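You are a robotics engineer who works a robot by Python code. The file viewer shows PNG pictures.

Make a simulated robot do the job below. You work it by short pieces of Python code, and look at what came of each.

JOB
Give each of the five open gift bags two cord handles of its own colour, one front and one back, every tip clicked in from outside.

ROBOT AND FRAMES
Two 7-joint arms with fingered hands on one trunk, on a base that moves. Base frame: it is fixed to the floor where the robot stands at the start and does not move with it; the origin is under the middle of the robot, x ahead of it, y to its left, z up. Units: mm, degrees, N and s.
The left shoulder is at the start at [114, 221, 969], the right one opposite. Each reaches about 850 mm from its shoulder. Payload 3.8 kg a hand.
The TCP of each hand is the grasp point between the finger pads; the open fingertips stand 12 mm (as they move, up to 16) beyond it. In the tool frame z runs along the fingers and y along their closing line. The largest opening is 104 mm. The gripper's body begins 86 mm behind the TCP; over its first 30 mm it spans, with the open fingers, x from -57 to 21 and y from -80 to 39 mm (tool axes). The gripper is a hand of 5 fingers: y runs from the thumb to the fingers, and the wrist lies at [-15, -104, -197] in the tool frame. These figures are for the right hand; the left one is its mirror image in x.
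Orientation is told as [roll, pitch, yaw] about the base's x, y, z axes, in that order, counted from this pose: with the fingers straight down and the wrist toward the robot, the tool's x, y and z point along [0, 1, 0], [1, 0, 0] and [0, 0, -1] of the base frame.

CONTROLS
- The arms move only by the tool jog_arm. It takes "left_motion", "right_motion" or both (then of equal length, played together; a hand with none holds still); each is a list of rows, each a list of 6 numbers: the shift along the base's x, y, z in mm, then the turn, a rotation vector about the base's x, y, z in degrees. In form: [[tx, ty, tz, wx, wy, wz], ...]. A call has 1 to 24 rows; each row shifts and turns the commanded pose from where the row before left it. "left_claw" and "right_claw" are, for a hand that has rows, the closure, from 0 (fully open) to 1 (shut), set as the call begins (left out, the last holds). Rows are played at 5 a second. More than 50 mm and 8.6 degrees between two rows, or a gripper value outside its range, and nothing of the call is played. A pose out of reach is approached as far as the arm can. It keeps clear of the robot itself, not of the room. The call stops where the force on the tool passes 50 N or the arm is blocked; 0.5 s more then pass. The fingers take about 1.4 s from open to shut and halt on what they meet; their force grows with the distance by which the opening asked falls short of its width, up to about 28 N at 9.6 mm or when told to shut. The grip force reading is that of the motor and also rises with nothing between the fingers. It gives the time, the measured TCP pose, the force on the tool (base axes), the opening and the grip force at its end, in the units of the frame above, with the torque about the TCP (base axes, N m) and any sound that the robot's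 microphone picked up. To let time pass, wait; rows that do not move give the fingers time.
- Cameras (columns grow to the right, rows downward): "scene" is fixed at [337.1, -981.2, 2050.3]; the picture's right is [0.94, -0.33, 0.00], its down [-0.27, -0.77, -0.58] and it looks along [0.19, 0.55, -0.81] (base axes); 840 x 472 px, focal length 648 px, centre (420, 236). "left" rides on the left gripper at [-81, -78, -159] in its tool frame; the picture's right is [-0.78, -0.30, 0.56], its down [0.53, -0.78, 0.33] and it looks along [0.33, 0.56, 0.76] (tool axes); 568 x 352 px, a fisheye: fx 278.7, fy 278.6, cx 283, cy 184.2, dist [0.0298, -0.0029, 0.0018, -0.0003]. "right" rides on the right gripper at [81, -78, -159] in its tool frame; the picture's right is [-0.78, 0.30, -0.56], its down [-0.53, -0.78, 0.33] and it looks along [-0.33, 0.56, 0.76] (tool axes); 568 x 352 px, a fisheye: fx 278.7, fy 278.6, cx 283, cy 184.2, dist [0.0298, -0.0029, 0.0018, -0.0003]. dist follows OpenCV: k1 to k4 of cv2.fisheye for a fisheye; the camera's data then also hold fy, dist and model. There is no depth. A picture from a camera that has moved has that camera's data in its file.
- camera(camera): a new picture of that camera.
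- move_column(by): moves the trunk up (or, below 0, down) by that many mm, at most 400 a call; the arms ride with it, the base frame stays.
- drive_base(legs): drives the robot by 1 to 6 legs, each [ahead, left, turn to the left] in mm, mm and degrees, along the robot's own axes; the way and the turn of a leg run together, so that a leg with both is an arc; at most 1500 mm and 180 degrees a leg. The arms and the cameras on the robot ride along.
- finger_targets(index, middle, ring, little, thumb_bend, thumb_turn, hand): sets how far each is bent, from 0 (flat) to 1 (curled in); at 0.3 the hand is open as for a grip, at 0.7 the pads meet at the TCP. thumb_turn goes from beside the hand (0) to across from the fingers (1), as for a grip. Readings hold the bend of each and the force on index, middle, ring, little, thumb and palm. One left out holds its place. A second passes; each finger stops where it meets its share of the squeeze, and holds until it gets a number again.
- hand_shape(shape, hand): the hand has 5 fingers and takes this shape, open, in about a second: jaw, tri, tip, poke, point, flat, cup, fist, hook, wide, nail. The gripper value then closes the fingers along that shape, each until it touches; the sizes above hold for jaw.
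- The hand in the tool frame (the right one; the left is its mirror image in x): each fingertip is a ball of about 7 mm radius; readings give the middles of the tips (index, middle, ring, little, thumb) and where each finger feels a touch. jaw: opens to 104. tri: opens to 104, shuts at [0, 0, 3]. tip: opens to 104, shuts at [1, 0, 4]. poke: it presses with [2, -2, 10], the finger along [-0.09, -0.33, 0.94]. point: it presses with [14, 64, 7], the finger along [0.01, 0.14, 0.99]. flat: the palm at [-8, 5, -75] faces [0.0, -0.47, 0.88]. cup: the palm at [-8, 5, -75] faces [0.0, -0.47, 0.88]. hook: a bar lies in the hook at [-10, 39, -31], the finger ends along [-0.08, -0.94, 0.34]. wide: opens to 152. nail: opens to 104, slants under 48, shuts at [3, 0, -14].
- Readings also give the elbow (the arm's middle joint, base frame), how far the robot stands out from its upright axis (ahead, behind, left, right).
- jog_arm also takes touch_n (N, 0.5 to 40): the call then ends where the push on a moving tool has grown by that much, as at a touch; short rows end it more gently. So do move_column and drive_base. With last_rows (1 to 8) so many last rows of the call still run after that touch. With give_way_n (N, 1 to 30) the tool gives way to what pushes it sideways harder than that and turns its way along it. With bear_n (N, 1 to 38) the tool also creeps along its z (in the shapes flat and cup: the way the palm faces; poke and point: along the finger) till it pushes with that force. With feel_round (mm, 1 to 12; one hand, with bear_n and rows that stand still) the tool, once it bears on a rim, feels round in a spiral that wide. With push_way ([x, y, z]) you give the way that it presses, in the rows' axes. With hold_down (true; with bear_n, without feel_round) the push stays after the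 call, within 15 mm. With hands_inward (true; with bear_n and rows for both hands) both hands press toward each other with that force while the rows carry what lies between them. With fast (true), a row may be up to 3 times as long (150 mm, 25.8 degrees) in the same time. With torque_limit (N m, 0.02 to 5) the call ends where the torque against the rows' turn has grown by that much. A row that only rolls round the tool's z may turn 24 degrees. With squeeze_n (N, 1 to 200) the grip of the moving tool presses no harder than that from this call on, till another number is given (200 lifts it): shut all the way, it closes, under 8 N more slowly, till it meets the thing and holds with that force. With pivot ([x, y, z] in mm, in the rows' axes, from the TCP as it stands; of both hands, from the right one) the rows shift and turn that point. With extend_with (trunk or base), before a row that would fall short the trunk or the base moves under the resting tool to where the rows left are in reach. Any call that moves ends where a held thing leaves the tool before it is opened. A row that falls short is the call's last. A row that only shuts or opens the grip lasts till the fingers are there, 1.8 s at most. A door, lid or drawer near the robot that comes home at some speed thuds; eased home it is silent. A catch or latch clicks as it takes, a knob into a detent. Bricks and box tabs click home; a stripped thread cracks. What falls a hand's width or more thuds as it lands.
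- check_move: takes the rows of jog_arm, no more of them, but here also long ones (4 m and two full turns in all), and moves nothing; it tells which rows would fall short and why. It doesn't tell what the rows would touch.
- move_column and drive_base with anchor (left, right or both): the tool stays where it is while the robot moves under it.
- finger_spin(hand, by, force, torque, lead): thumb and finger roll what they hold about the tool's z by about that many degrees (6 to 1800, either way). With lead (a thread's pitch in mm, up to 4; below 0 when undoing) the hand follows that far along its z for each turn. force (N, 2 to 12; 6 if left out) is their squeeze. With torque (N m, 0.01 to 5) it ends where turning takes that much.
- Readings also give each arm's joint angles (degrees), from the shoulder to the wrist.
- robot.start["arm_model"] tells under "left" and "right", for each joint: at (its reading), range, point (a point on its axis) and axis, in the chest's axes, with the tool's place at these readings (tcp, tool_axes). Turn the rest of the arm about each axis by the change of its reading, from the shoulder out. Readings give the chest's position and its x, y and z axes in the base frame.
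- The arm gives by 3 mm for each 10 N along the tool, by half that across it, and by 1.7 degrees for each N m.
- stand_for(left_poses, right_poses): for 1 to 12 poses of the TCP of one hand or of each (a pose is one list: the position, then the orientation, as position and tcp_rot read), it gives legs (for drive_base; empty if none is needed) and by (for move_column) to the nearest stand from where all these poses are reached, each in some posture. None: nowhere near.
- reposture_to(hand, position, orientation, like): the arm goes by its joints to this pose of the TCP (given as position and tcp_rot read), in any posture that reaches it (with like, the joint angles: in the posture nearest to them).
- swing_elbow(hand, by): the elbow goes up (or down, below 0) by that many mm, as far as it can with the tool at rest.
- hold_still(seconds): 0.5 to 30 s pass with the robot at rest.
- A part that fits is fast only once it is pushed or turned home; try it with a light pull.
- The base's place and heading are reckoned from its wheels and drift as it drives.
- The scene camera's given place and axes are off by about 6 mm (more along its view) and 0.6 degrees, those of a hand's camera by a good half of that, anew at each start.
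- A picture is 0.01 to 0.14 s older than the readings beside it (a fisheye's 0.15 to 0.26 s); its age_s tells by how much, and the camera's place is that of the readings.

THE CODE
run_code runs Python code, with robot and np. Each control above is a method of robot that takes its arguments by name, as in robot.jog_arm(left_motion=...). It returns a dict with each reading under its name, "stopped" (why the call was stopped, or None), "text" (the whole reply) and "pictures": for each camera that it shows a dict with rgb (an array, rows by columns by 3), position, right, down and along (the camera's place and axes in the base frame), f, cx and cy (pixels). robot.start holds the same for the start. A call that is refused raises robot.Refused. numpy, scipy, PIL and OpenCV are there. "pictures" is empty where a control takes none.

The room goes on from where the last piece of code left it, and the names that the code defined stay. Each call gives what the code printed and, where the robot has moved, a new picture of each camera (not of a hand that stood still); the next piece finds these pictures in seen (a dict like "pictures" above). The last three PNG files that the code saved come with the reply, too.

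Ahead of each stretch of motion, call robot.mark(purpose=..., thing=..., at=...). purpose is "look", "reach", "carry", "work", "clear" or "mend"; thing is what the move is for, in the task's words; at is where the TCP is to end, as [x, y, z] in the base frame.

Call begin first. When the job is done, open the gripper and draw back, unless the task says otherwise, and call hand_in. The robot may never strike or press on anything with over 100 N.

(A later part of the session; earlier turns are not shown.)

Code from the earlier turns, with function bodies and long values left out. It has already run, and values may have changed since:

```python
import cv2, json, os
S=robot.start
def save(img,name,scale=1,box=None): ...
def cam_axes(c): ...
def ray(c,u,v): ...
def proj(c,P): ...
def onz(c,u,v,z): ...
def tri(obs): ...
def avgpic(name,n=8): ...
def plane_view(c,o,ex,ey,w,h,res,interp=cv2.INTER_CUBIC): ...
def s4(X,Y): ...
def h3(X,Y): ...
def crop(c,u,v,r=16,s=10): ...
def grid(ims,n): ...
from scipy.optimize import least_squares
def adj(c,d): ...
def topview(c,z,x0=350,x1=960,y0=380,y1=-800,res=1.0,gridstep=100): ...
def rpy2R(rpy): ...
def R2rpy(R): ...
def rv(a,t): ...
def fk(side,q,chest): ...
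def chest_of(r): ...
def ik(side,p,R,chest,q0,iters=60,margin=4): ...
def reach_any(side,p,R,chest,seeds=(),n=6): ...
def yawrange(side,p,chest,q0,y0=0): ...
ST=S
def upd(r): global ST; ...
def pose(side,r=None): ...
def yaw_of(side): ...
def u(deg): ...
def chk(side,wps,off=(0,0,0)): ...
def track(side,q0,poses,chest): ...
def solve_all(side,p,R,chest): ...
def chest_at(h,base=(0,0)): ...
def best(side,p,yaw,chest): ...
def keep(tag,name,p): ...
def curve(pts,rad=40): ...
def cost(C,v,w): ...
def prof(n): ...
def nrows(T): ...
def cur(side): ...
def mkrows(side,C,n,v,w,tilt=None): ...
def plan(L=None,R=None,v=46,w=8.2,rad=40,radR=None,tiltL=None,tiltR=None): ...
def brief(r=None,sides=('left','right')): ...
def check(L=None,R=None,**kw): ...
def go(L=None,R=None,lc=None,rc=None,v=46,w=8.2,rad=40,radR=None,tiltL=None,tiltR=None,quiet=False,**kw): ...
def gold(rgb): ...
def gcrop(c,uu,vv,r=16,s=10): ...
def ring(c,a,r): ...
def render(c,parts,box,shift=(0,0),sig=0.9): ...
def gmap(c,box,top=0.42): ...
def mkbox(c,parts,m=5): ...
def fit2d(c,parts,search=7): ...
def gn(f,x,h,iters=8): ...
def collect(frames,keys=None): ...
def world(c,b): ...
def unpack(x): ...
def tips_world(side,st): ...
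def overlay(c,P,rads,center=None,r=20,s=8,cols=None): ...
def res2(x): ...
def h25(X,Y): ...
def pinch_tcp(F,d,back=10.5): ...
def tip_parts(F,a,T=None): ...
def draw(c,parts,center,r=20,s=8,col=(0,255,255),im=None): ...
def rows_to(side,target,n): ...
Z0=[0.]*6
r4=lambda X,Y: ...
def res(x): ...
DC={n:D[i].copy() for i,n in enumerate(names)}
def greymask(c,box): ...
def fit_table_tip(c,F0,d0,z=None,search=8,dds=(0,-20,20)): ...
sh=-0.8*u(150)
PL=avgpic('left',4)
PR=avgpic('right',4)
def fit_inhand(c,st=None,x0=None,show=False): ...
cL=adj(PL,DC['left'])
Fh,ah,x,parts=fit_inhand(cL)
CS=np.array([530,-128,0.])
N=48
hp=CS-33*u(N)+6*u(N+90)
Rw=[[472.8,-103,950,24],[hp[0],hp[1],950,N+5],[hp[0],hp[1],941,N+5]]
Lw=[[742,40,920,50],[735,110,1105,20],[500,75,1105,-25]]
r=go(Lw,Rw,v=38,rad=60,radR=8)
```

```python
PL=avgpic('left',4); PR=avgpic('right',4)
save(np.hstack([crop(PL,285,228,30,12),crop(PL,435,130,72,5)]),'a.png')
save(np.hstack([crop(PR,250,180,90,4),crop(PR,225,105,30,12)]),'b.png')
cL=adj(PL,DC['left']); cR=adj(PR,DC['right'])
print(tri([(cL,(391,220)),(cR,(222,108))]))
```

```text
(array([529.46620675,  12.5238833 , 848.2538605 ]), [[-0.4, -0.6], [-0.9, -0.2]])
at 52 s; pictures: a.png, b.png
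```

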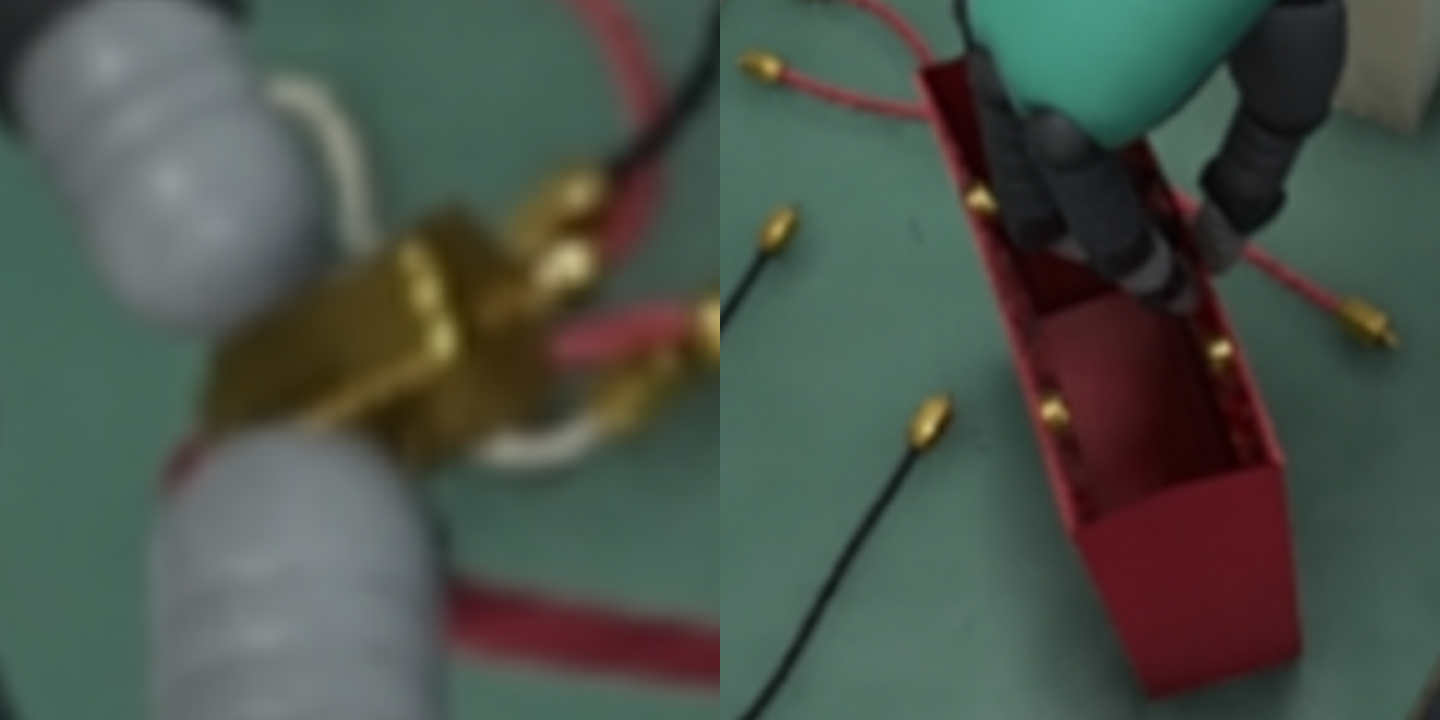

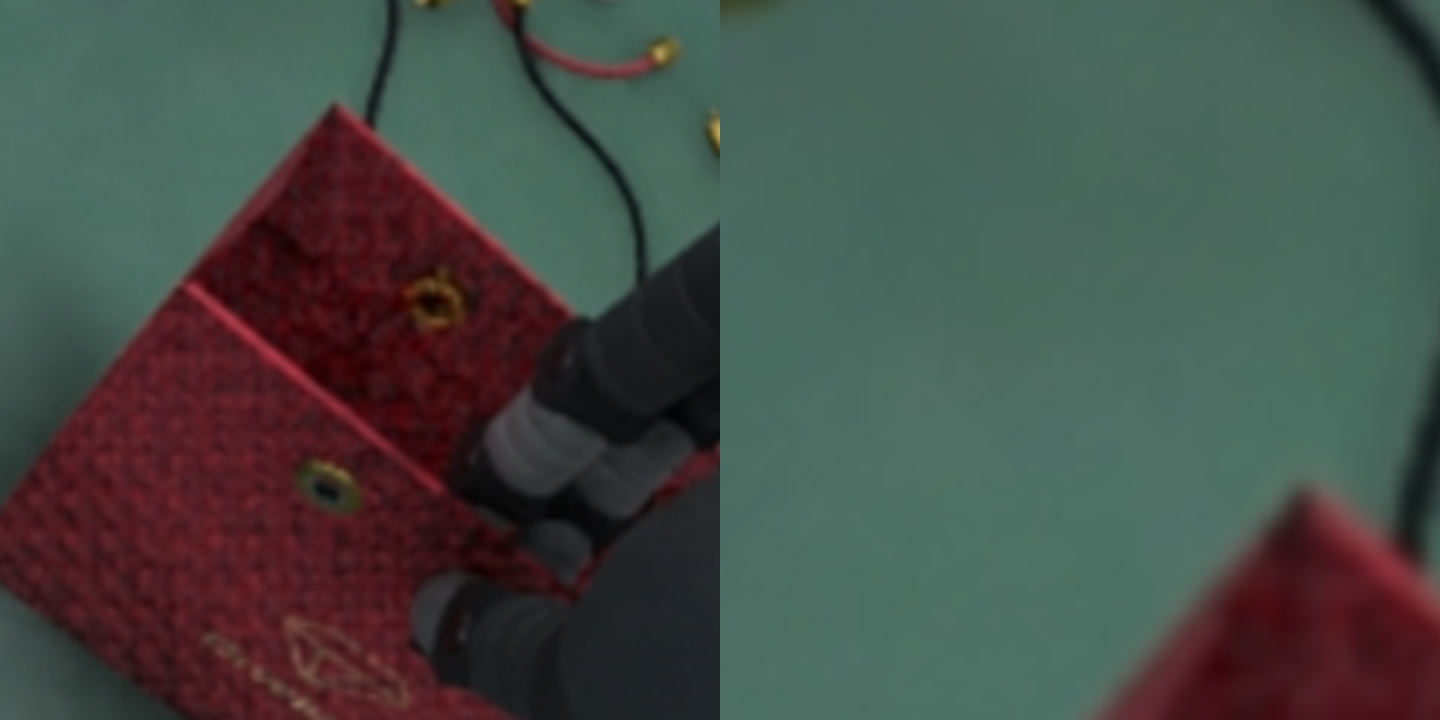

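```python
BW,BD,BH,EH,ES=150.,69.5,152.,17.5,70.
def bag_frame(x):
    """x: held wall outer mid-rim point (3), normal N, tilt about long axis, tilt about normal, squash"""
    n=u(x[3]); l=u(x[3]+90); Rm=rv(l,np.radians(x[4]))@rv(n,np.radians(x[5]))
    return np.array(x[:3]),Rm@n,Rm@l,Rm@np.array([0,0,1.])
def bag_pt(x,d,l,z,sq=True):
    o_,n,lv,up=bag_frame(x); return o_+n*d*(x[6] if sq else 1)+lv*l+up*z
FEAT={'hl':(0.5,75,0),'hr':(0.5,-75,0),'wl':(BD-.5,75,0),'wr':(BD-.5,-75,0),'hlb':(0,75,-BH),'wlb':(BD,75,-BH),'hrb':(0,-75,-BH),'wrb':(BD,-75,-BH),
      'ring_l':(-0.5,35,-EH),'ring_r':(-0.5,-35,-EH),'shl':(5.5,35,-EH),'shr':(5.5,-35,-EH),'swl':(BD-5.5,35,-EH),'swr':(BD-5.5,-35,-EH),'dot_l':(BD,35,-EH),'dot_r':(BD,-35,-EH)}
def feat(x,k): return bag_pt(x,*FEAT[k],sq=not k.startswith('dot'))
def fit_bag(obs,x0,zprior=None,free_sq=True):
    def f(x):
        r=[(proj(c,feat(x,k))-np.array(uv))/0.5 for c,k,uv in obs]
        r.append([x[4]/1.0,x[5]/0.3,(x[6]-x0[6])/(0.5 if free_sq else 0.001)]+([] if zprior is None else [(x[2]-zprior)/1.0]))
        return np.concatenate(r)
    o_=least_squares(f,x0,loss='soft_l1'); return o_.x,{k+str(i):(o_.fun[2*i:2*i+2]*0.5).round(1).tolist() for i,(c,k,uv) in enumerate(obs)}
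def cp(u0,v0,r,s,X,Y): return (u0-r+X/s,v0-r+Y/s)
a=lambda X,Y:cp(435,130,72,5,X-720,Y); b2=lambda X,Y:cp(250,180,90,4,X,Y)
obs=[(cL,'hl',a(1281,461)),(cL,'wl',a(1075,530)),(cL,'wr',a(920,68)),(cL,'shl',a(1220,352)),(cL,'swl',a(1052,413)),(cL,'swr',a(981,200)),(cL,'dot_r',a(917,229)),(cL,'hlb',a(1301,655)),(cL,'wlb',a(1155,698)),
     (cR,'hl',b2(186,286)),(cR,'wl',b2(336,103)),(cR,'ring_l',b2(327,486)),(cR,'swl',b2(434,301))]
XB,e=fit_bag(obs,[505,-156,953,47.5,0,0,0.7]); print(XB.round(2),e)
print(feat(XB,'dot_r').round(1),feat(XB,'dot_l').round(1))
```

```text
[ 508.4  -155.1   954.01   46.23    4.91   -0.01    0.76] {'hl0': [0.0, -0.4], 'wl1': [-0.4, -0.4], 'wr2': [-0.8, 0.5], 'shl3': [-0.3, 0.4], 'swl4': [1.2, -0.5], 'swr5': [0.9, 0.4], 'dot_r6': [0.5, -0.1], 'hlb7': [0.0, -0.2], 'wlb8': [-1.1, 0.3], 'hl9': [-0.6, -0.8], 'wl10': [-0.7, 0.3], 'ring_l11': [0.5, 0.2], 'swl12': [0.5, -0.0]}
[ 580.5 -130.4  930.6] [530.  -82.  930.6]
at 52 s; pictures: none, as the robot has not moved
```

```python
d_=-2.2*u(46)
r=upd(robot.jog_arm(right_motion=[[d_[0],d_[1],-0.6,0,0,0]]*5+[Z0]*2)); brief(r,('right',)); print(r.get('right_mean force'),r.get('right_touch'))
Lw=[[485,125,1035,-35],[560,40,965,-44],[630,-75,930,-44],[612,-98,924,-44]]
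print(check(Lw))
r=go(Lw,v=28,rad=50); print(r['left_fingertips'],r.get('left_touch'))
PL=avgpic('left',4); PR=avgpic('right',4)
save(PL['rgb'],'a.png',4,(200,120,480,352)); save(PR['rgb'],'b.png',4,(130,40,410,300))
```

```text
t 54.3 stopped: None | sound: []
  right [496.3, -157.7, 937.9] [0.2, -0.1, 52.8] F [0.2, -0.6, -0.2] gap 0.6 grip 10.4 ff [5.5, 2.1, 0.5, 0.0, 8.3, 0.0] q [-48, 128, 60, 136, 79, -41, 38] elb [350, -555, 1221]
[0.23, -0.01, 0.23] [[6.9, 1.7, 4.3], [-9.9, -0.9, 2.0], [-26.9, -2.8, 0.2], None, [0.3, -3.0, 2.0]]
(10, 'every row is in reach')
t 57.8 stopped: None | sound: []
  left [612.8, -98.8, 926.4] [0.2, -0.3, -44.1] F [0.5, 0.0, 0.4] gap 7.2 grip 5.1 ff [3.8, 0.1, 0.0, 0.1, 4.1, 0.0] q [85, 42, -74, 113, 66, -66, 27] elb [403, 275, 1072]
[[-4.4, 9.6, -13.9], [8.0, -3.1, -56.9], [24.3, -5.4, -64.1], [36.9, -6.4, -69.2], [-3.7, -12.2, -14.8]] [[-4.2, 4.9, -10.0], None, None, None, [-3.4, -6.3, -9.8]]
at 58 s; pictures: scene, right, left, a.png, b.png
```

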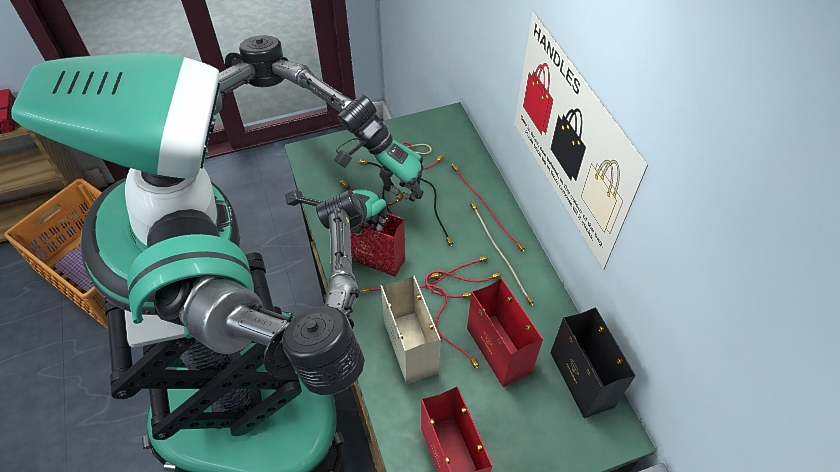

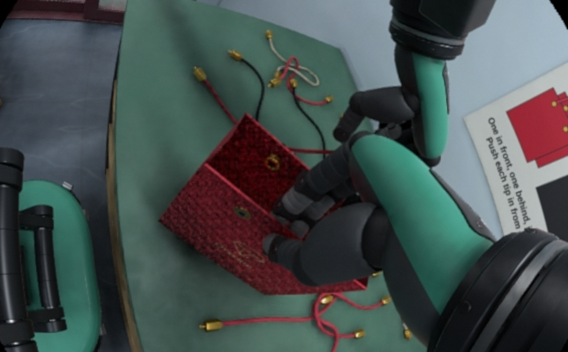

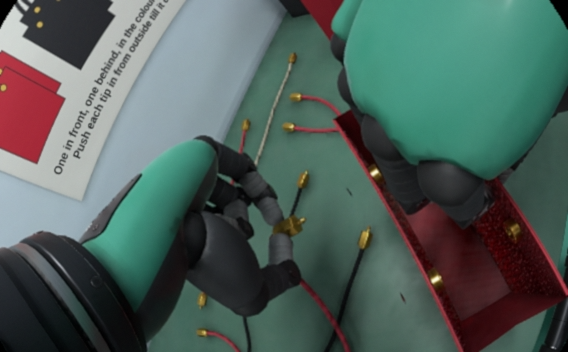

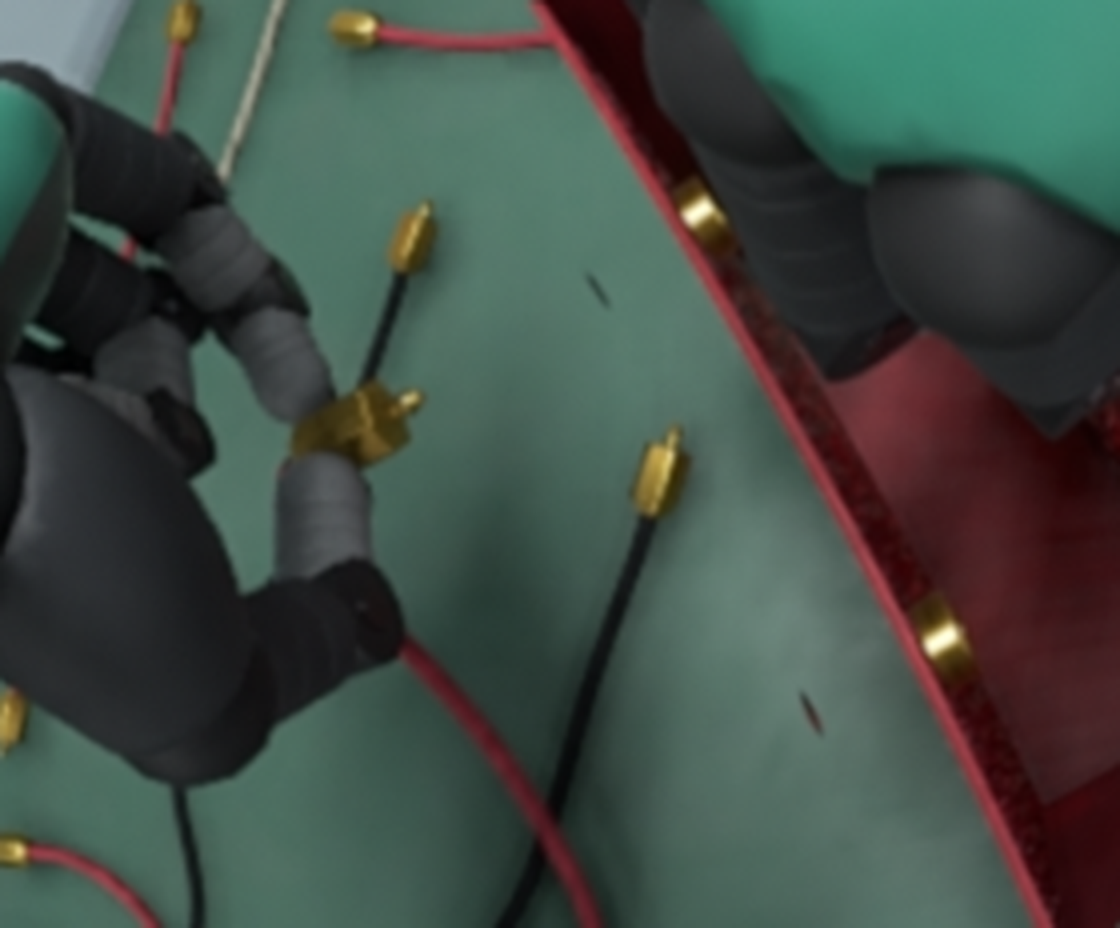

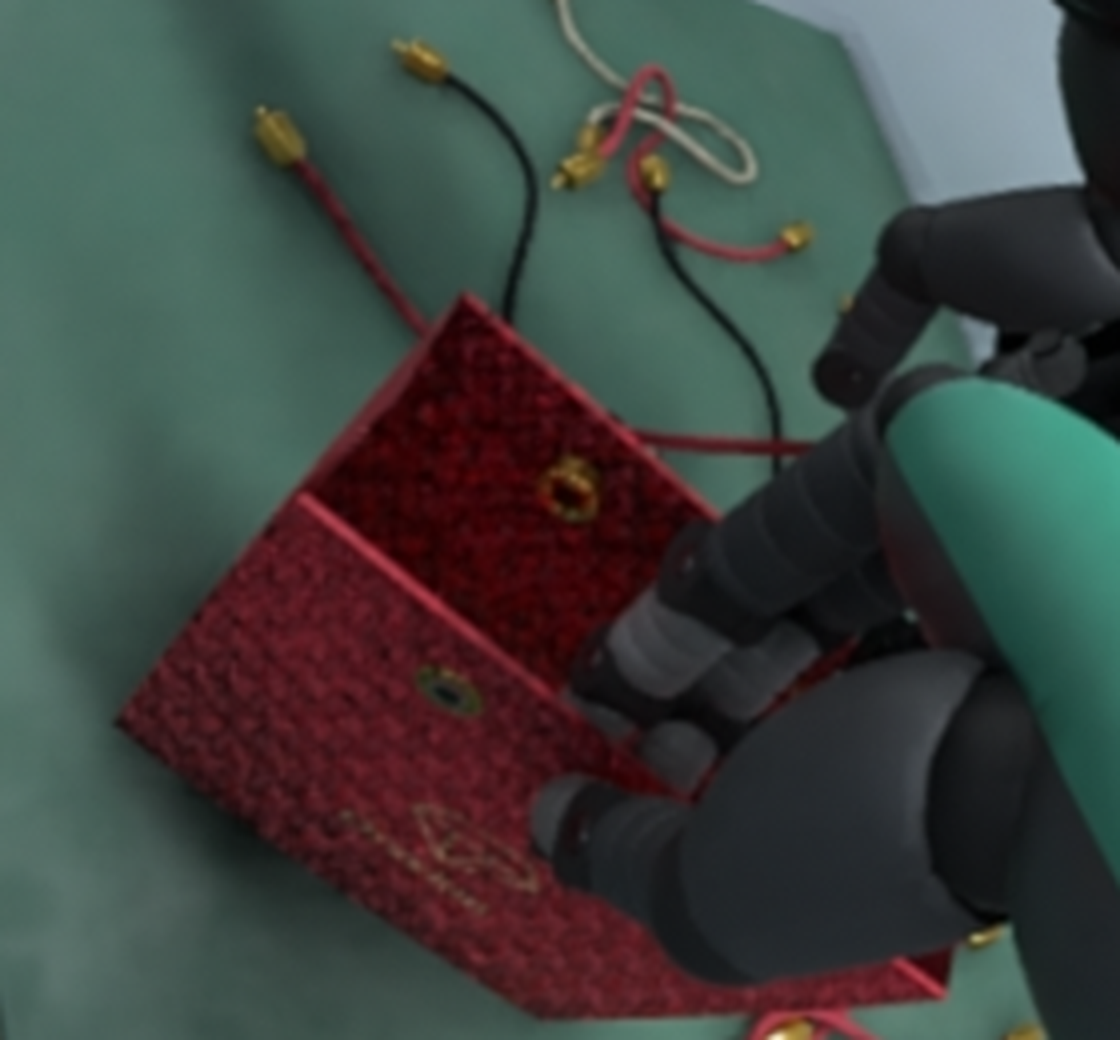

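```python
SC=avgpic('scene',8); cS=adj(SC,DC['scene']); cL=adj(PL,DC['left']); cR=adj(PR,DC['right'])
p,R=pose('left'); ce=proj(cS,p+R@np.array([-8,0,-13.]))
ims=[crop(PL,288,226,20,18),crop(SC,ce[0],ce[1],15,24)]
save(np.hstack(ims),'a.png'); print(ce)
a=lambda X,Y:(200+X/4-.5,120+Y/4-.5); b2=lambda X,Y:(130+X/4-.5,40+Y/4-.5)
obs=[(cL,'dot_r',a(598,290)),(cL,'dot_l',a(812,713)),(cL,'swl',a(943,637)),(cL,'swr',a(706,215)),(cL,'wr',(335,120)),(cL,'shl',(514,230)),(cL,'hl',(566,304)),
     (cR,'hl',b2(301,494)),(cR,'wl',b2(466,293)),(cR,'ring_l',b2(449,691)),(cR,'swl',b2(571,490)),(cR,'hlb',b2(113,722)),(cR,'hrb',b2(543,1020)),(cR,'hr',b2(946,995))]
XB,e=fit_bag(obs,XB); print(XB.round(2),e); print(feat(XB,'dot_r').round(1),feat(XB,'dot_l').round(1))
```

```text
[399.94365988 195.85804019]
[ 500.07 -162.99  951.18   46.2    -0.17   -0.18    0.77] {'dot_r0': [1.2, -0.2], 'dot_l1': [0.3, -0.8], 'swl2': [1.3, 0.1], 'swr3': [1.4, 0.8], 'wr4': [-1.4, 0.0], 'shl5': [-3.7, 1.9], 'hl6': [0.3, -7.6], 'hl7': [-0.0, -1.2], 'wl8': [0.3, 0.1], 'ring_l9': [0.6, -1.0], 'swl10': [0.5, 0.1], 'hlb11': [1.5, 0.0], 'hrb12': [0.0, 0.2], 'hr13': [-0.6, -0.2]}
[ 573.5 -137.1  934. ] [523.  -88.6 933.8]
at 58 s; pictures: a.png
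```

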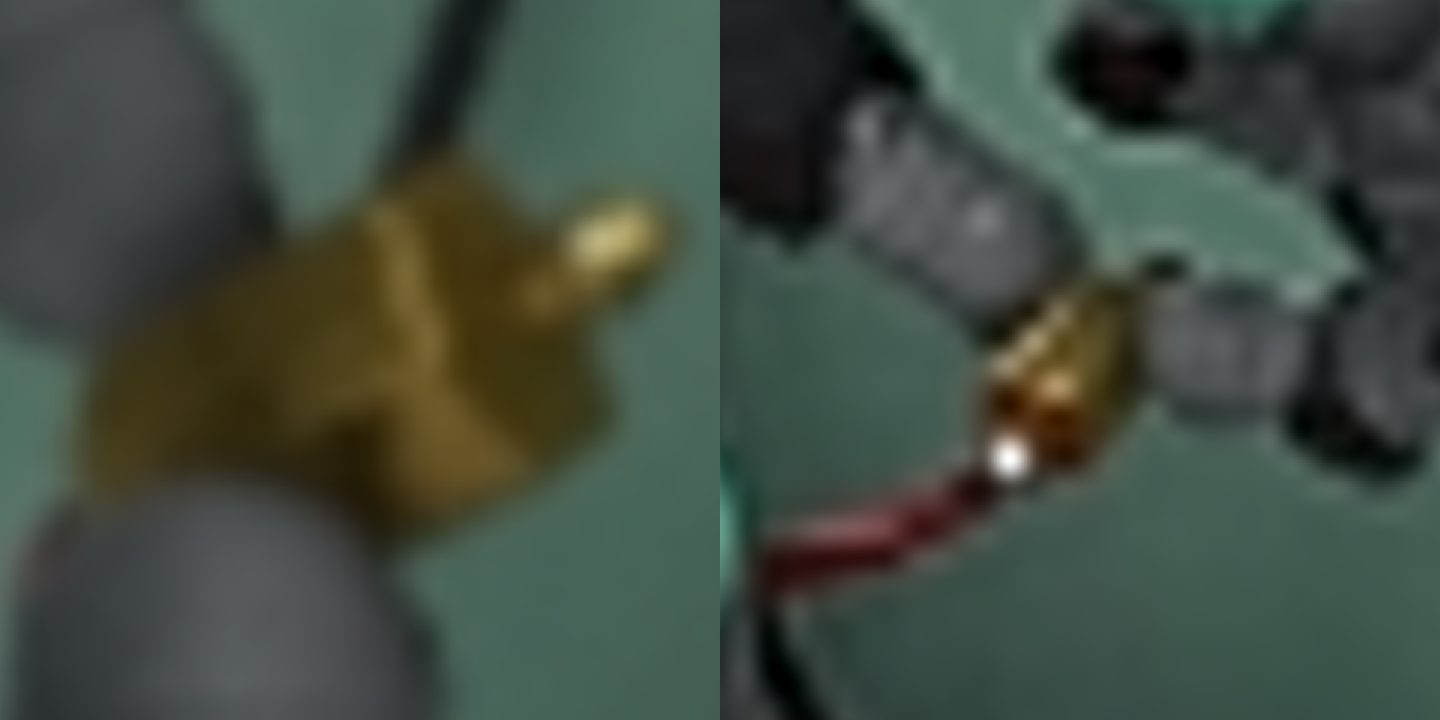

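```python
def shifted(c,sh):
    c=dict(c); c['cx']=c['cx']+sh[0]; c['cy']=c['cy']+sh[1]; return c
tw=tips_world('left',ST)
s_=lambda X,Y:cp(ce[0],ce[1],15,24,X-720,Y); l_=lambda X,Y:cp(288,226,20,18,X,Y)
sh1=np.array(s_(1015,262))-proj(cS,tw[4]); sh2=np.array(s_(1200,355))-proj(cS,tw[0]); print(sh1,sh2)
cS2=shifted(cS,(sh1+sh2)/2)
for nm,a_,b_ in[('head',l_(612,247),s_(1010,462)),('face',l_(500,340),s_(1032,410)),('rear',l_(100,470),s_(1115,290))]:
    P,e=tri([(cL,a_),(cS2,b_)]); print(nm,((P-p)@R).round(1),e)
def geo(x):
    a=np.array([-np.cos(np.radians(x[4]))*np.cos(np.radians(x[3])),np.cos(np.radians(x[4]))*np.sin(np.radians(x[3])),-np.sin(np.radians(x[4]))])
    return np.array(x[:3]),a
def fit_views(cams,x0,st=None,ctr=None):
    p,R=pose('left',st)
    mk=lambda x:tip_parts(p+R@geo(x)[0],R@geo(x)[1])
    D_=[]
    for c in cams:
        fish=c.get('model')=='fisheye'; box=mkbox(c,mk(x0),9 if fish else 5); Wt=cv2.dilate((render(c,mk(x0),box)>0.05).astype(np.uint8),np.ones((13,13) if fish else (5,5)))
        if fish: Wt=Wt*(1-greymask(c,box))
        D_.append((c,box,gmap(c,box),Wt,0.9 if fish else 0.6))
    f=lambda x:np.concatenate([((render(c,mk(x),box,sig=sg)-G)*Wt).ravel() for c,box,G,Wt,sg in D_])
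    x=gn(f,x0,[.3,.3,.3,2,2],20); return x,mk(x),(f(x)**2).sum()
for pit in(0,15,30):
    x,parts,e=fit_views([cL,cS2],np.array([-15,-1,-15,0,pit])); print(x.round(1),e)
save(np.hstack([draw(cL,parts,np.array([288,226]),20,14),draw(cS2,parts,ce,14,20)]),'a.png')
```

```text
[ 1.45165578 -0.42892314] [ 0.37483378 -0.18935673]
head [-20.7  -2.6 -11.5] [[1.8, -0.1], [0.3, -0.4]]
face [-15.   -3.4 -11.8] [[1.1, -0.1], [0.2, -0.3]]
rear [ -0.5  -1.5 -15.2] [[2.2, -0.3], [0.3, -0.6]]
[-14.7  -2.1 -12.   -3.2   3.4] 18.893023
[-14.7  -2.1 -12.   -3.3   3.6] 18.865011
[-14.7  -2.1 -11.9  -3.2   3.3] 18.872349
at 58 s; pictures: a.png
```

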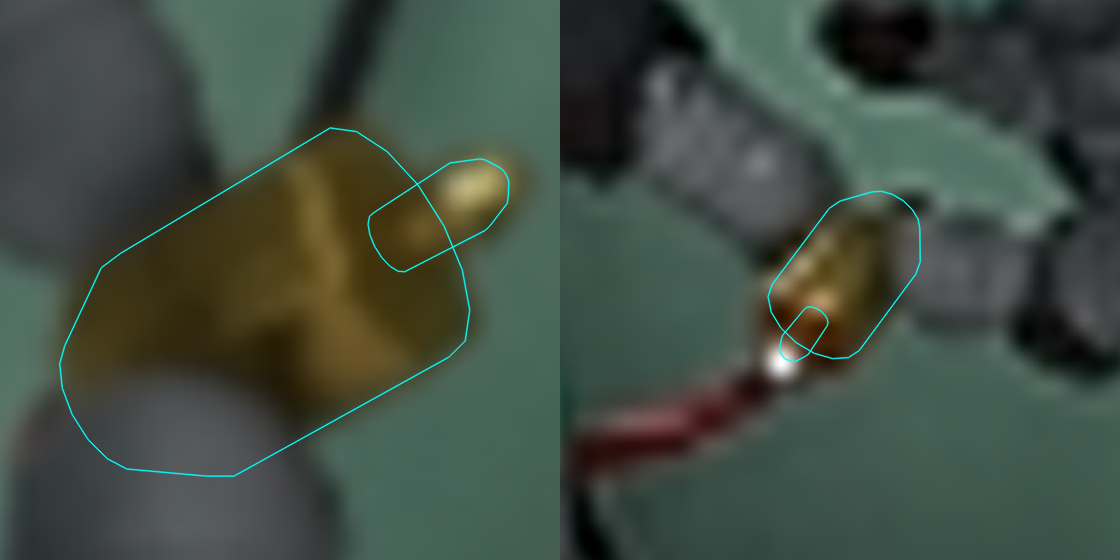

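```python
def dark_centroid(c,uv,r=7):
    x0,y0=int(round(uv[0]))-r,int(round(uv[1]))-r; a=c['rgb'][y0:y0+2*r+1,x0:x0+2*r+1].astype(float).sum(-1)
    w=np.clip(np.median(a)-a-18,0,None); gy,gx=np.mgrid[:2*r+1,:2*r+1]
    return np.array([x0+(w*gx).sum()/w.sum(),y0+(w*gy).sum()/w.sum()])
ZE=934.6
dr=dark_centroid(cL,a(598,290)); dl=dark_centroid(cL,a(812,713)); print(dr,dl)
for z_ in(932,934.6,937):
    A_,B_=onz(cL,*dr,z_),onz(cL,*dl,z_); v=B_-A_; print(z_,A_.round(1),B_.round(1),np.linalg.norm(v).round(1),(np.degrees(np.arctan2(v[1],v[0]))-90).round(1))
ER=onz(cL,*dr,ZE); EL=onz(cL,*dl,ZE); v=EL-ER; N=np.degrees(np.arctan2(v[1],v[0]))-90
print('eyelet in tool',((ER-p)@R).round(1))
```

```text
[348.90249433 191.98337113] [402.39911894 297.9784141 ]
932 [ 575.3 -137.2  932. ] [523.3 -87.9 932. ] 71.7 46.5
934.6 [ 574.  -136.6  934.6] [522.8 -88.1 934.6] 70.5 46.5
937 [ 572.8 -136.1  937. ] [522.5 -88.3 937. ] 69.4 46.5
eyelet in tool [-54.1  -1.5  -8.4]
at 58 s; pictures: none, as the robot has not moved
```

```python
robot.mark(purpose='work',thing='first tip into the red gift bag\'s eyelet',at=[584,-127,923])
r=upd(robot.jog_arm(right_motion=[Z0]*7,bear_n=9,hold_down=True)); brief(r,('right',)); print(r.get('right_mean force'),r.get('right_touch'))
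PIN=np.array([-21.8,-2.6,-12.0])
def tool_move(side,dt,n,**kw):
    p,R=pose(side); d=R@np.array(dt,float)
    return upd(robot.jog_arm(**{side+'_motion':[[*map(float,d/n),0.,0.,0.]]*n},**kw))
p,R=pose('left'); ERt=(np.array([573.7,-136.5,935.2])-p)@R
dt=ERt-PIN+[7,0,0]; print(dt)
r=tool_move('left',dt,3); brief(r); print(r['left_fingertips'],r.get('left_touch'))
PL=avgpic('left',3); cL=adj(PL,DC['left']); p,R=pose('left')
save(crop(PL,320,230,90,5),'a.png')
```

```text
t 59.7 stopped: None | sound: []
  right [496.9, -158.1, 935.3] [0.2, -0.3, 52.7] F [-0.1, -0.8, 8.0] gap 1.5 grip 10.7 ff [5.6, 2.5, 0.3, 0.0, 9.3, 0.0] q [-48, 128, 60, 136, 78, -41, 38] elb [351, -554, 1221]
[-0.29, -0.82, 6.39] [[6.0, 0.3, 4.1], [-10.1, -2.7, 1.8], [-27.7, -3.0, -1.3], None, [0.5, -3.0, 2.4]]
[-25.24697254   1.15854205   3.30362383]
t 60.8 stopped: None | sound: []
  left [595.6, -116.9, 922.0] [0.2, -0.3, -44.1] F [0.5, 0.8, -0.3] gap 7.2 grip 4.8 ff [3.8, 0.0, 0.0, 0.1, 4.1, 0.1] q [84, 40, -75, 116, 63, -67, 31] elb [408, 266, 1068]
  right [495.8, -159.3, 934.7] [0.1, -0.5, 52.8] F [0.1, -0.8, 7.7] gap 0.1 grip 9.7 ff [5.2, 2.7, 0.5, 0.0, 8.6, 0.0] q [-48, 128, 59, 136, 78, -41, 38] elb [351, -554, 1220]
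[[-4.4, 9.6, -13.9], [8.0, -3.1, -56.9], [24.3, -5.4, -64.1], [36.9, -6.4, -69.2], [-3.7, -12.2, -14.8]] [[-4.1, 5.1, -9.6], None, None, None, [-3.5, -7.1, -10.1]]
at 61 s; pictures: scene, right, left, a.png
```

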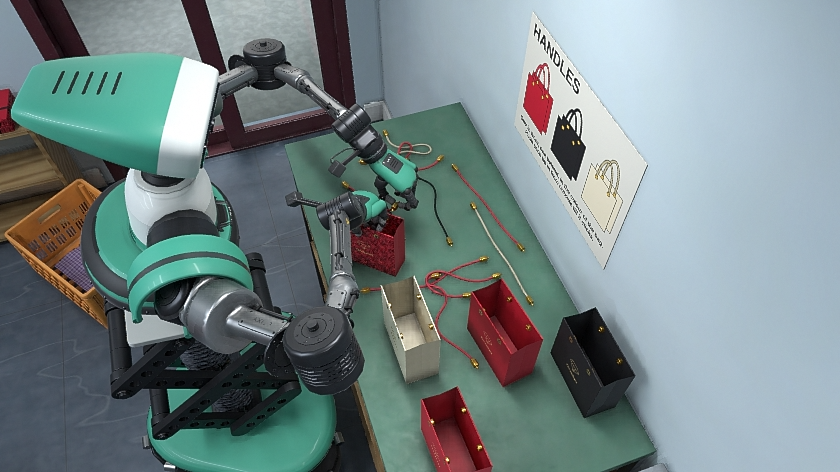

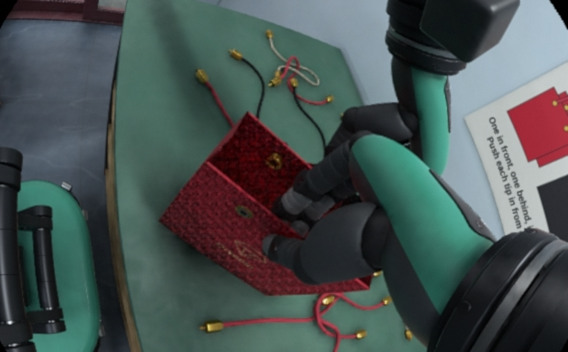

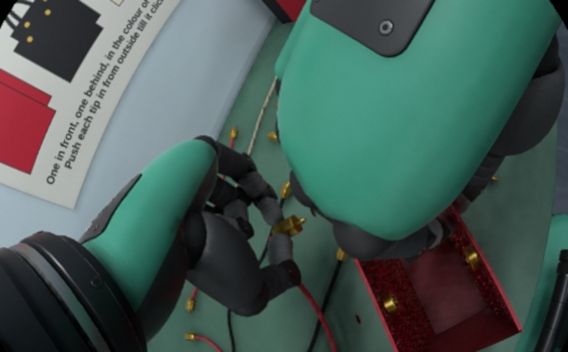

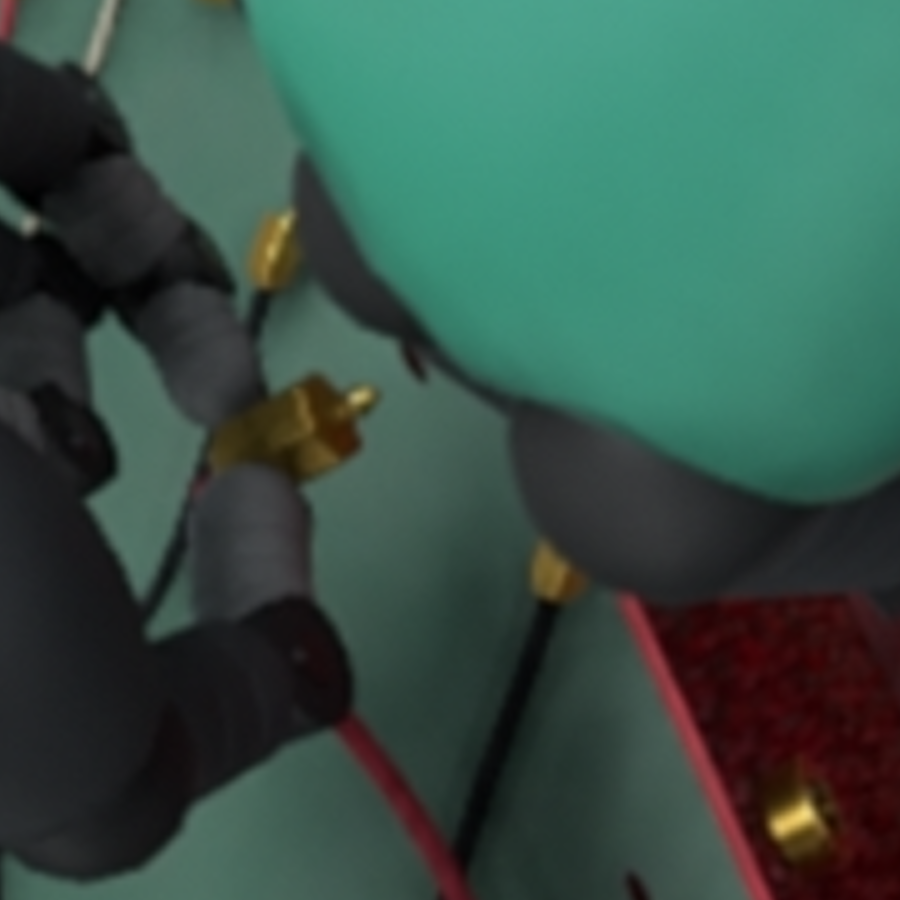

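```python
def tool_on_z(c,uv,zt,st=None):
    p,R=pose('left',st); o_=(np.asarray(c['position'])-p)@R; d=ray(c,*uv)@R; return o_+d*(zt-o_[2])/d[2]
k=lambda X,Y:cp(320,230,90,5,X,Y)
print('dot',tool_on_z(cL,k(416,361),-12).round(1),'pin end',tool_on_z(cL,k(378,391),-12).round(1),'head',tool_on_z(cL,k(361,399),-12).round(1),'dot world',onz(cL,*k(416,361),935.2).round(1),onz(cL,*k(639,895),935.2).round(1))
pr,Rr=pose('right'); print('left cam in right tool',((cL['position']-pr)@Rr).round(0))
d=R@np.array([-18,0,0.]); print(robot.check_move(left_motion=[[*map(float,d/6),0,0,0]]*6)['text'])
SC=avgpic('scene',4); save(crop(SC,370,185,50,8),'a.png')
```

```text
dot [-29.4  -2.5 -12. ] pin end [-23.1  -3.3 -12. ] head [-20.5  -3.  -12. ] dot world [ 572.4 -136.1  935.2] [522.3 -87.6 935.2]
left cam in right tool [  36.   23. -148.]
every row is in reach
left fingertips at the last pose, as now bent (base frame): [[586.0, -140.0, 936.0], [585.0, -123.0, 979.0], [595.0, -109.0, 986.0], [603.0, -100.0, 991.0], [571.0, -124.0, 937.0]]
at 61 s; pictures: scene, a.png
```

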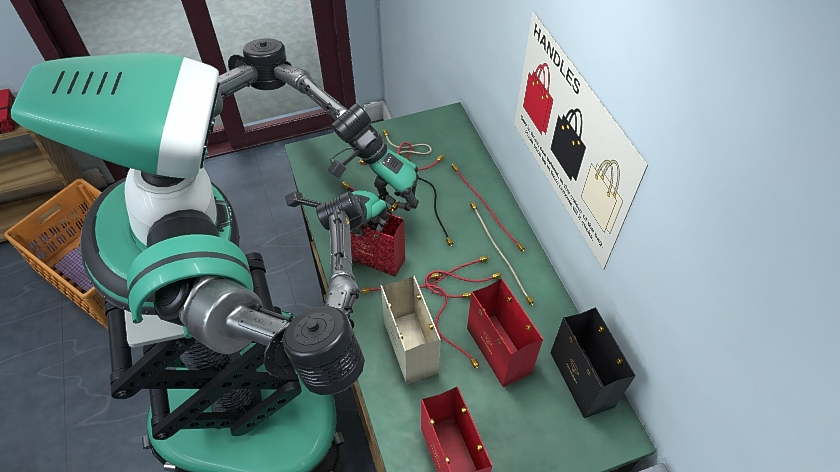

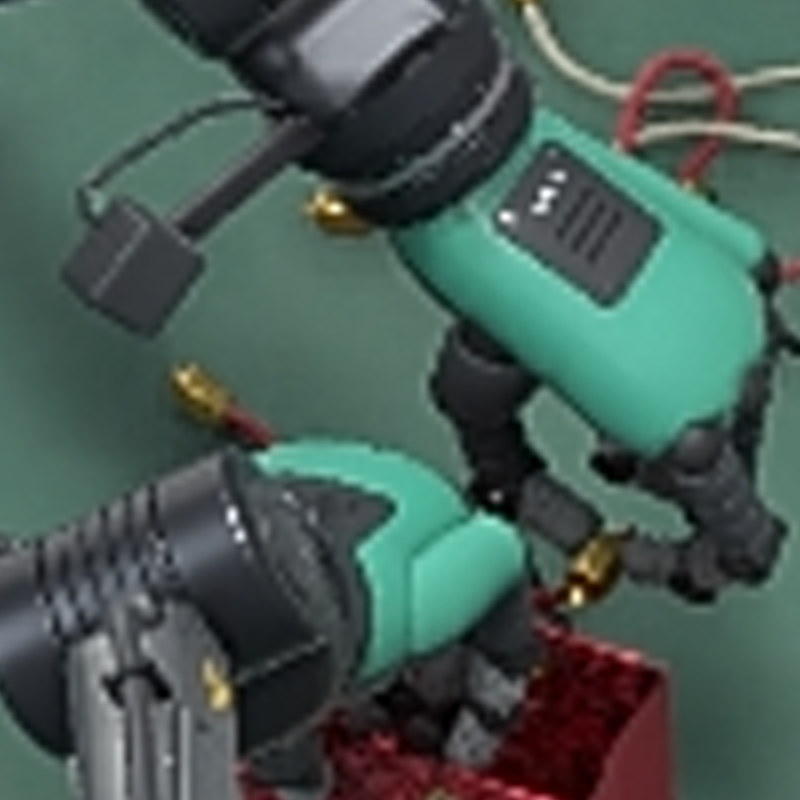

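```python
p0,R0_=pose('left')
def trows(R,steps): return [[*map(float,R@np.array(s,float)),0.,0.,0.] for s in steps]
r=upd(robot.jog_arm(left_motion=trows(R0_,[[-2,0.3,-0.8],[-2,0,0]]+[[-1.2,0,0]]*10),touch_n=4)); brief(r)
print('moved',((pose('left')[0]-p0)@R0_).round(1),'F tool',(np.array(r['left_wrist_force'])@R0_).round(1)); print(r['left_fingertips'],r.get('left_touch')); print([l for l in r['text'].split('\n') if not l.startswith(('left_','right_'))])
PL=avgpic('left',3); SC=avgpic('scene',4)
save(np.hstack([crop(PL,300,240,60,6),crop(SC,392,212,24,15)]),'a.png')
```

```text
t 63.8 stopped: stopped in row 12 (left hand): the force on the tool changed by as much as was asked; the commanded pose now lies on the row's line, as far along as the tool got | sound: []
  left [586.7, -126.0, 921.6] [0.1, -0.3, -44.1] F [1.1, 0.6, -0.2] gap 6.6 grip 5.1 ff [5.3, 0.1, 0.0, 0.0, 4.7, 0.0] q [84, 39, -75, 117, 62, -68, 33] elb [410, 264, 1069]
  right [496.5, -157.3, 931.5] [-0.1, -0.3, 52.9] F [-1.0, -1.0, 7.7] gap 1.5 grip 10.2 ff [5.1, 1.7, 0.3, 2.9, 9.4, 0.0] q [-48, 128, 59, 137, 77, -41, 39] elb [351, -555, 1220]
moved [-12.7  -0.1   0.4] F tool [1.2 0.4 0.2]
[[-2.8, 10.4, -13.4], [8.0, -3.1, -56.9], [24.3, -5.4, -64.1], [36.9, -6.4, -69.2], [-1.2, -12.4, -14.7]] [[-3.5, 4.9, -9.0], None, None, None, [-2.1, -5.8, -10.1]]
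['clock: 63.8', "left joints allow a turn about the tool's z of: [190.0, -70.0]", 'trunk travel left (down, up): [-205.0, 251.0]', 'robot x, y, heading: [113.8, -115.8, -0.1]', 'stands out: [530.0, 390.0, 449.0, 499.0]', 'chest position: [132.9, -119.8, 1131.5]', 'chest axes: [[0.9862, -0.0006, -0.1653], [0.0006, 1.0, -0.0002], [0.1653, 0.0001, 0.9862]]', "stopped in row 12 (left hand): the force on the tool changed by as much as was asked; the commanded pose now lies on the row's line, as far along as the tool got"]
at 64 s; pictures: scene, left, a.png
```

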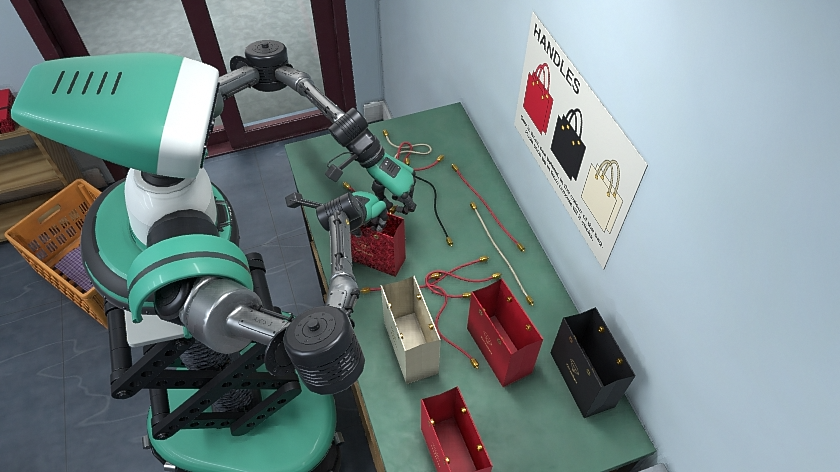

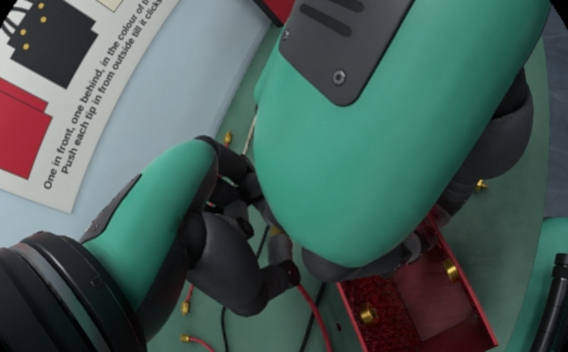

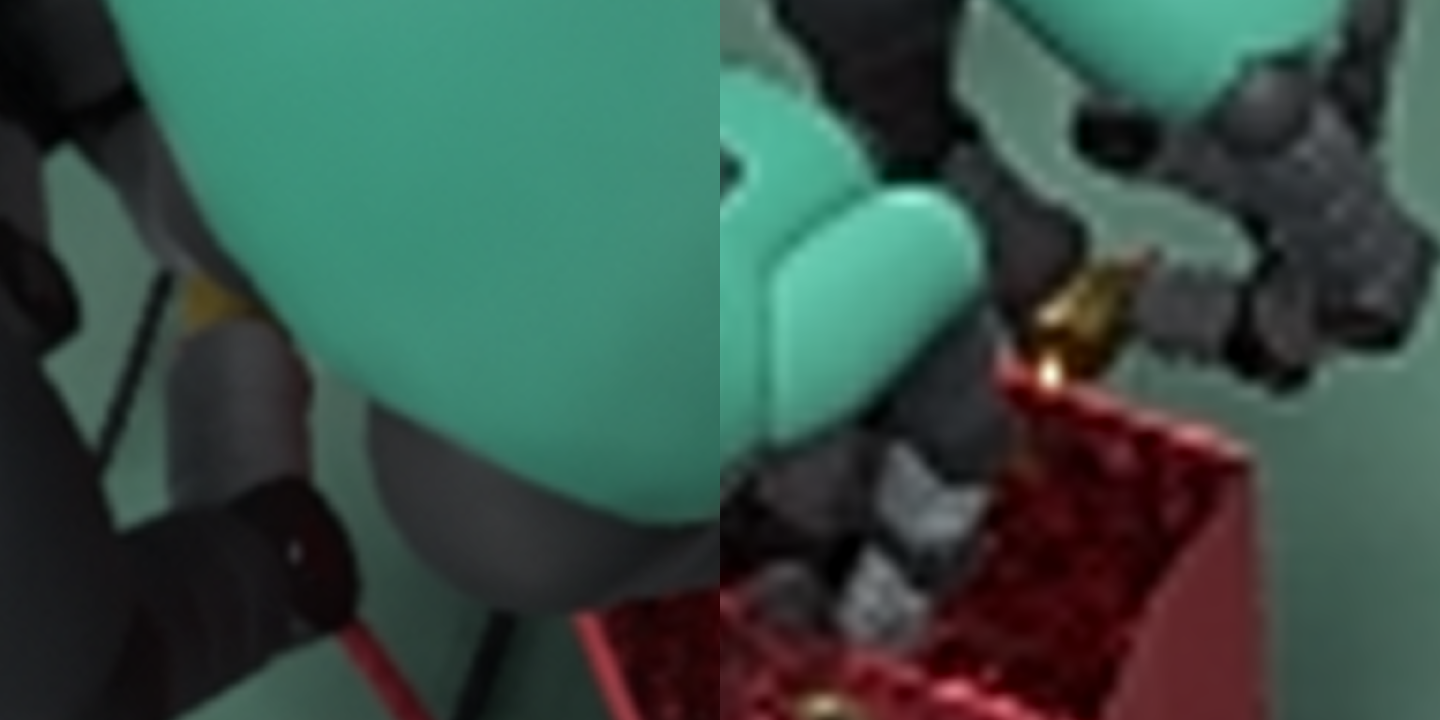

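```python
PR=avgpic('right',3); cL=adj(PL,DC['left']); cR=adj(PR,DC['right']); cS=adj(SC,DC['scene'])
dl=dark_centroid(cL,(338.5,327),6); print('left dot',dl,onz(cL,*dl,935.2).round(1))
save(np.hstack([crop(PL,420,270,90,4),crop(PR,260,205,120,3)]),'a.png')
p,R=pose('left'); tw=tips_world('left',ST)
s_=lambda X,Y:cp(392,212,24,15,X-720,Y)
print('index',np.array(s_(1180,312))-proj(cS,tw[0]),'thumb',np.array(s_(1050,250))-proj(cS,tw[4]))
cS2=shifted(cS,(0.9,-0.3))
print('head',onz(cS2,*s_(1050,375),934.3).round(1),((onz(cS2,*s_(1050,375),934.3)-p)@R).round(1),'dot would be at',(proj(cS2,[572.4,-136.1,935.2])-[368,188])*15+[720,0])
```

```text
left dot [338.44967242 326.73734366] [522.2 -88.  935.2]
index [ 0.74208726 -0.36628555] thumb [ 1.16746844 -0.22276442]
head [ 570.6 -139.   934.3] [-20.5  -2.4 -12.7] dot would be at [1054.78116484  352.51416946]
at 64 s; pictures: a.png
```

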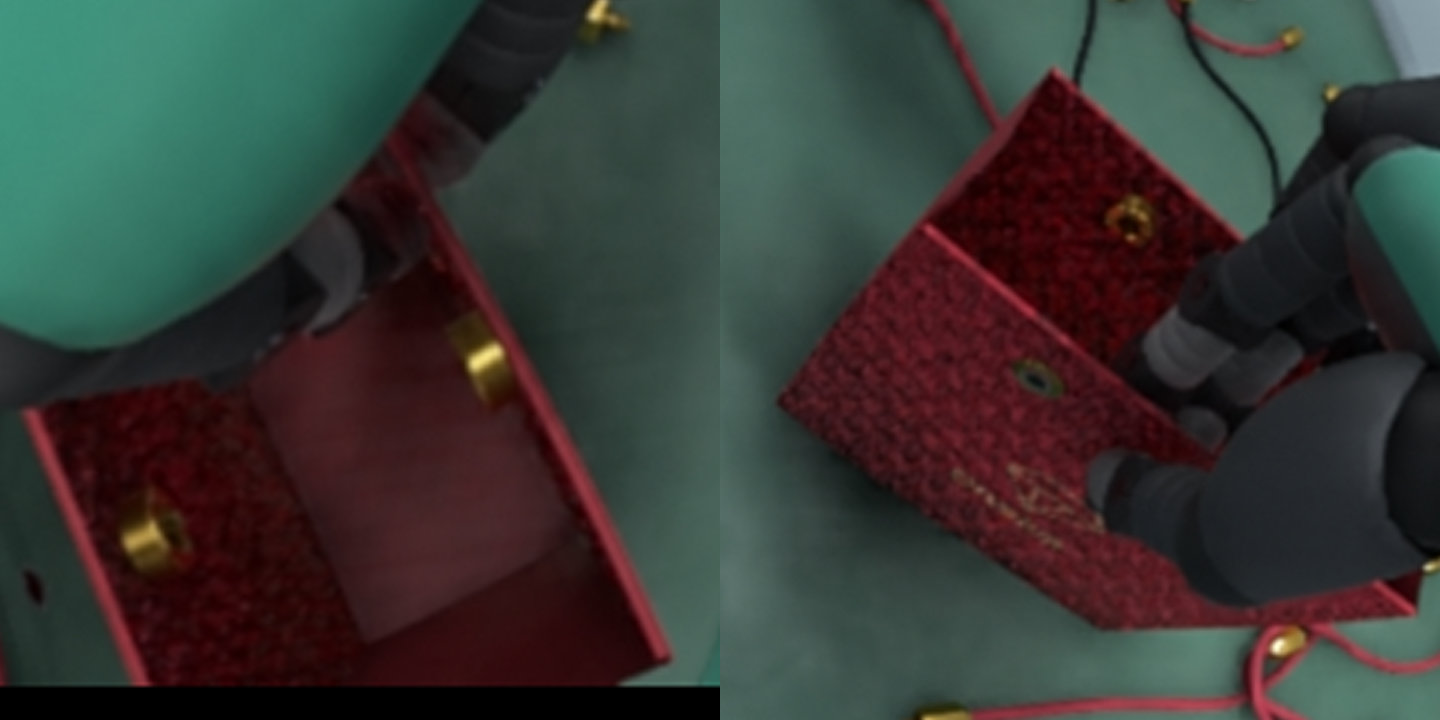

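```python
def extra(r): return [l for l in r['text'].split('\n') if not l.startswith(('left_','right_','left j','right j','trunk','robot x','stands','chest','clock'))]
r=upd(robot.jog_arm(left_motion=trows(R0_,[[0,0,0]]*2+[[-0.9,0,0]]*8),left_claw=1,squeeze_n=8,touch_n=6.5)); brief(r)
print('moved',((pose('left')[0]-p0)@R0_).round(1),'F tool',(np.array(r['left_wrist_force'])@R0_).round(1)); print(r['left_fingertips'],r.get('left_touch')); print(extra(r)); print([k for k in r if k not in S])
PL=avgpic('left',3); SC=avgpic('scene',4)
save(np.hstack([crop(PL,300,240,60,6),crop(SC,392,212,24,15)]),'a.png')
```

```text
t 66.2 stopped: None | sound: []
  left [584.2, -129.3, 922.6] [0.2, -0.3, -44.1] F [5.4, 4.6, -0.1] gap 6.5 grip 8.0 ff [8.5, 0.0, 0.1, 0.0, 7.8, 0.0] q [84, 39, -75, 117, 61, -68, 34] elb [412, 262, 1068]
  right [495.3, -158.7, 931.5] [0.0, -0.2, 52.9] F [-4.5, -5.2, 7.5] gap 0.6 grip 9.7 ff [3.1, 0.7, 0.0, 2.0, 10.8, 0.0] q [-48, 128, 59, 137, 77, -41, 39] elb [352, -553, 1219]
moved [-16.8   0.4  -0.7] F tool [7.1 0.7 0.1]
[[-2.8, 10.4, -13.4], [8.7, -2.0, -58.8], [25.3, -3.8, -66.8], [36.6, -5.0, -70.7], [-2.0, -13.1, -15.1]] [[-2.2, 4.4, -9.2], None, None, None, [-0.2, -7.4, -9.8]]
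[]
['left_touch', 'right_still pressing with', 'right_touch', "left joints allow a turn about the tool's z of"]
at 66 s; pictures: scene, left, a.png
```

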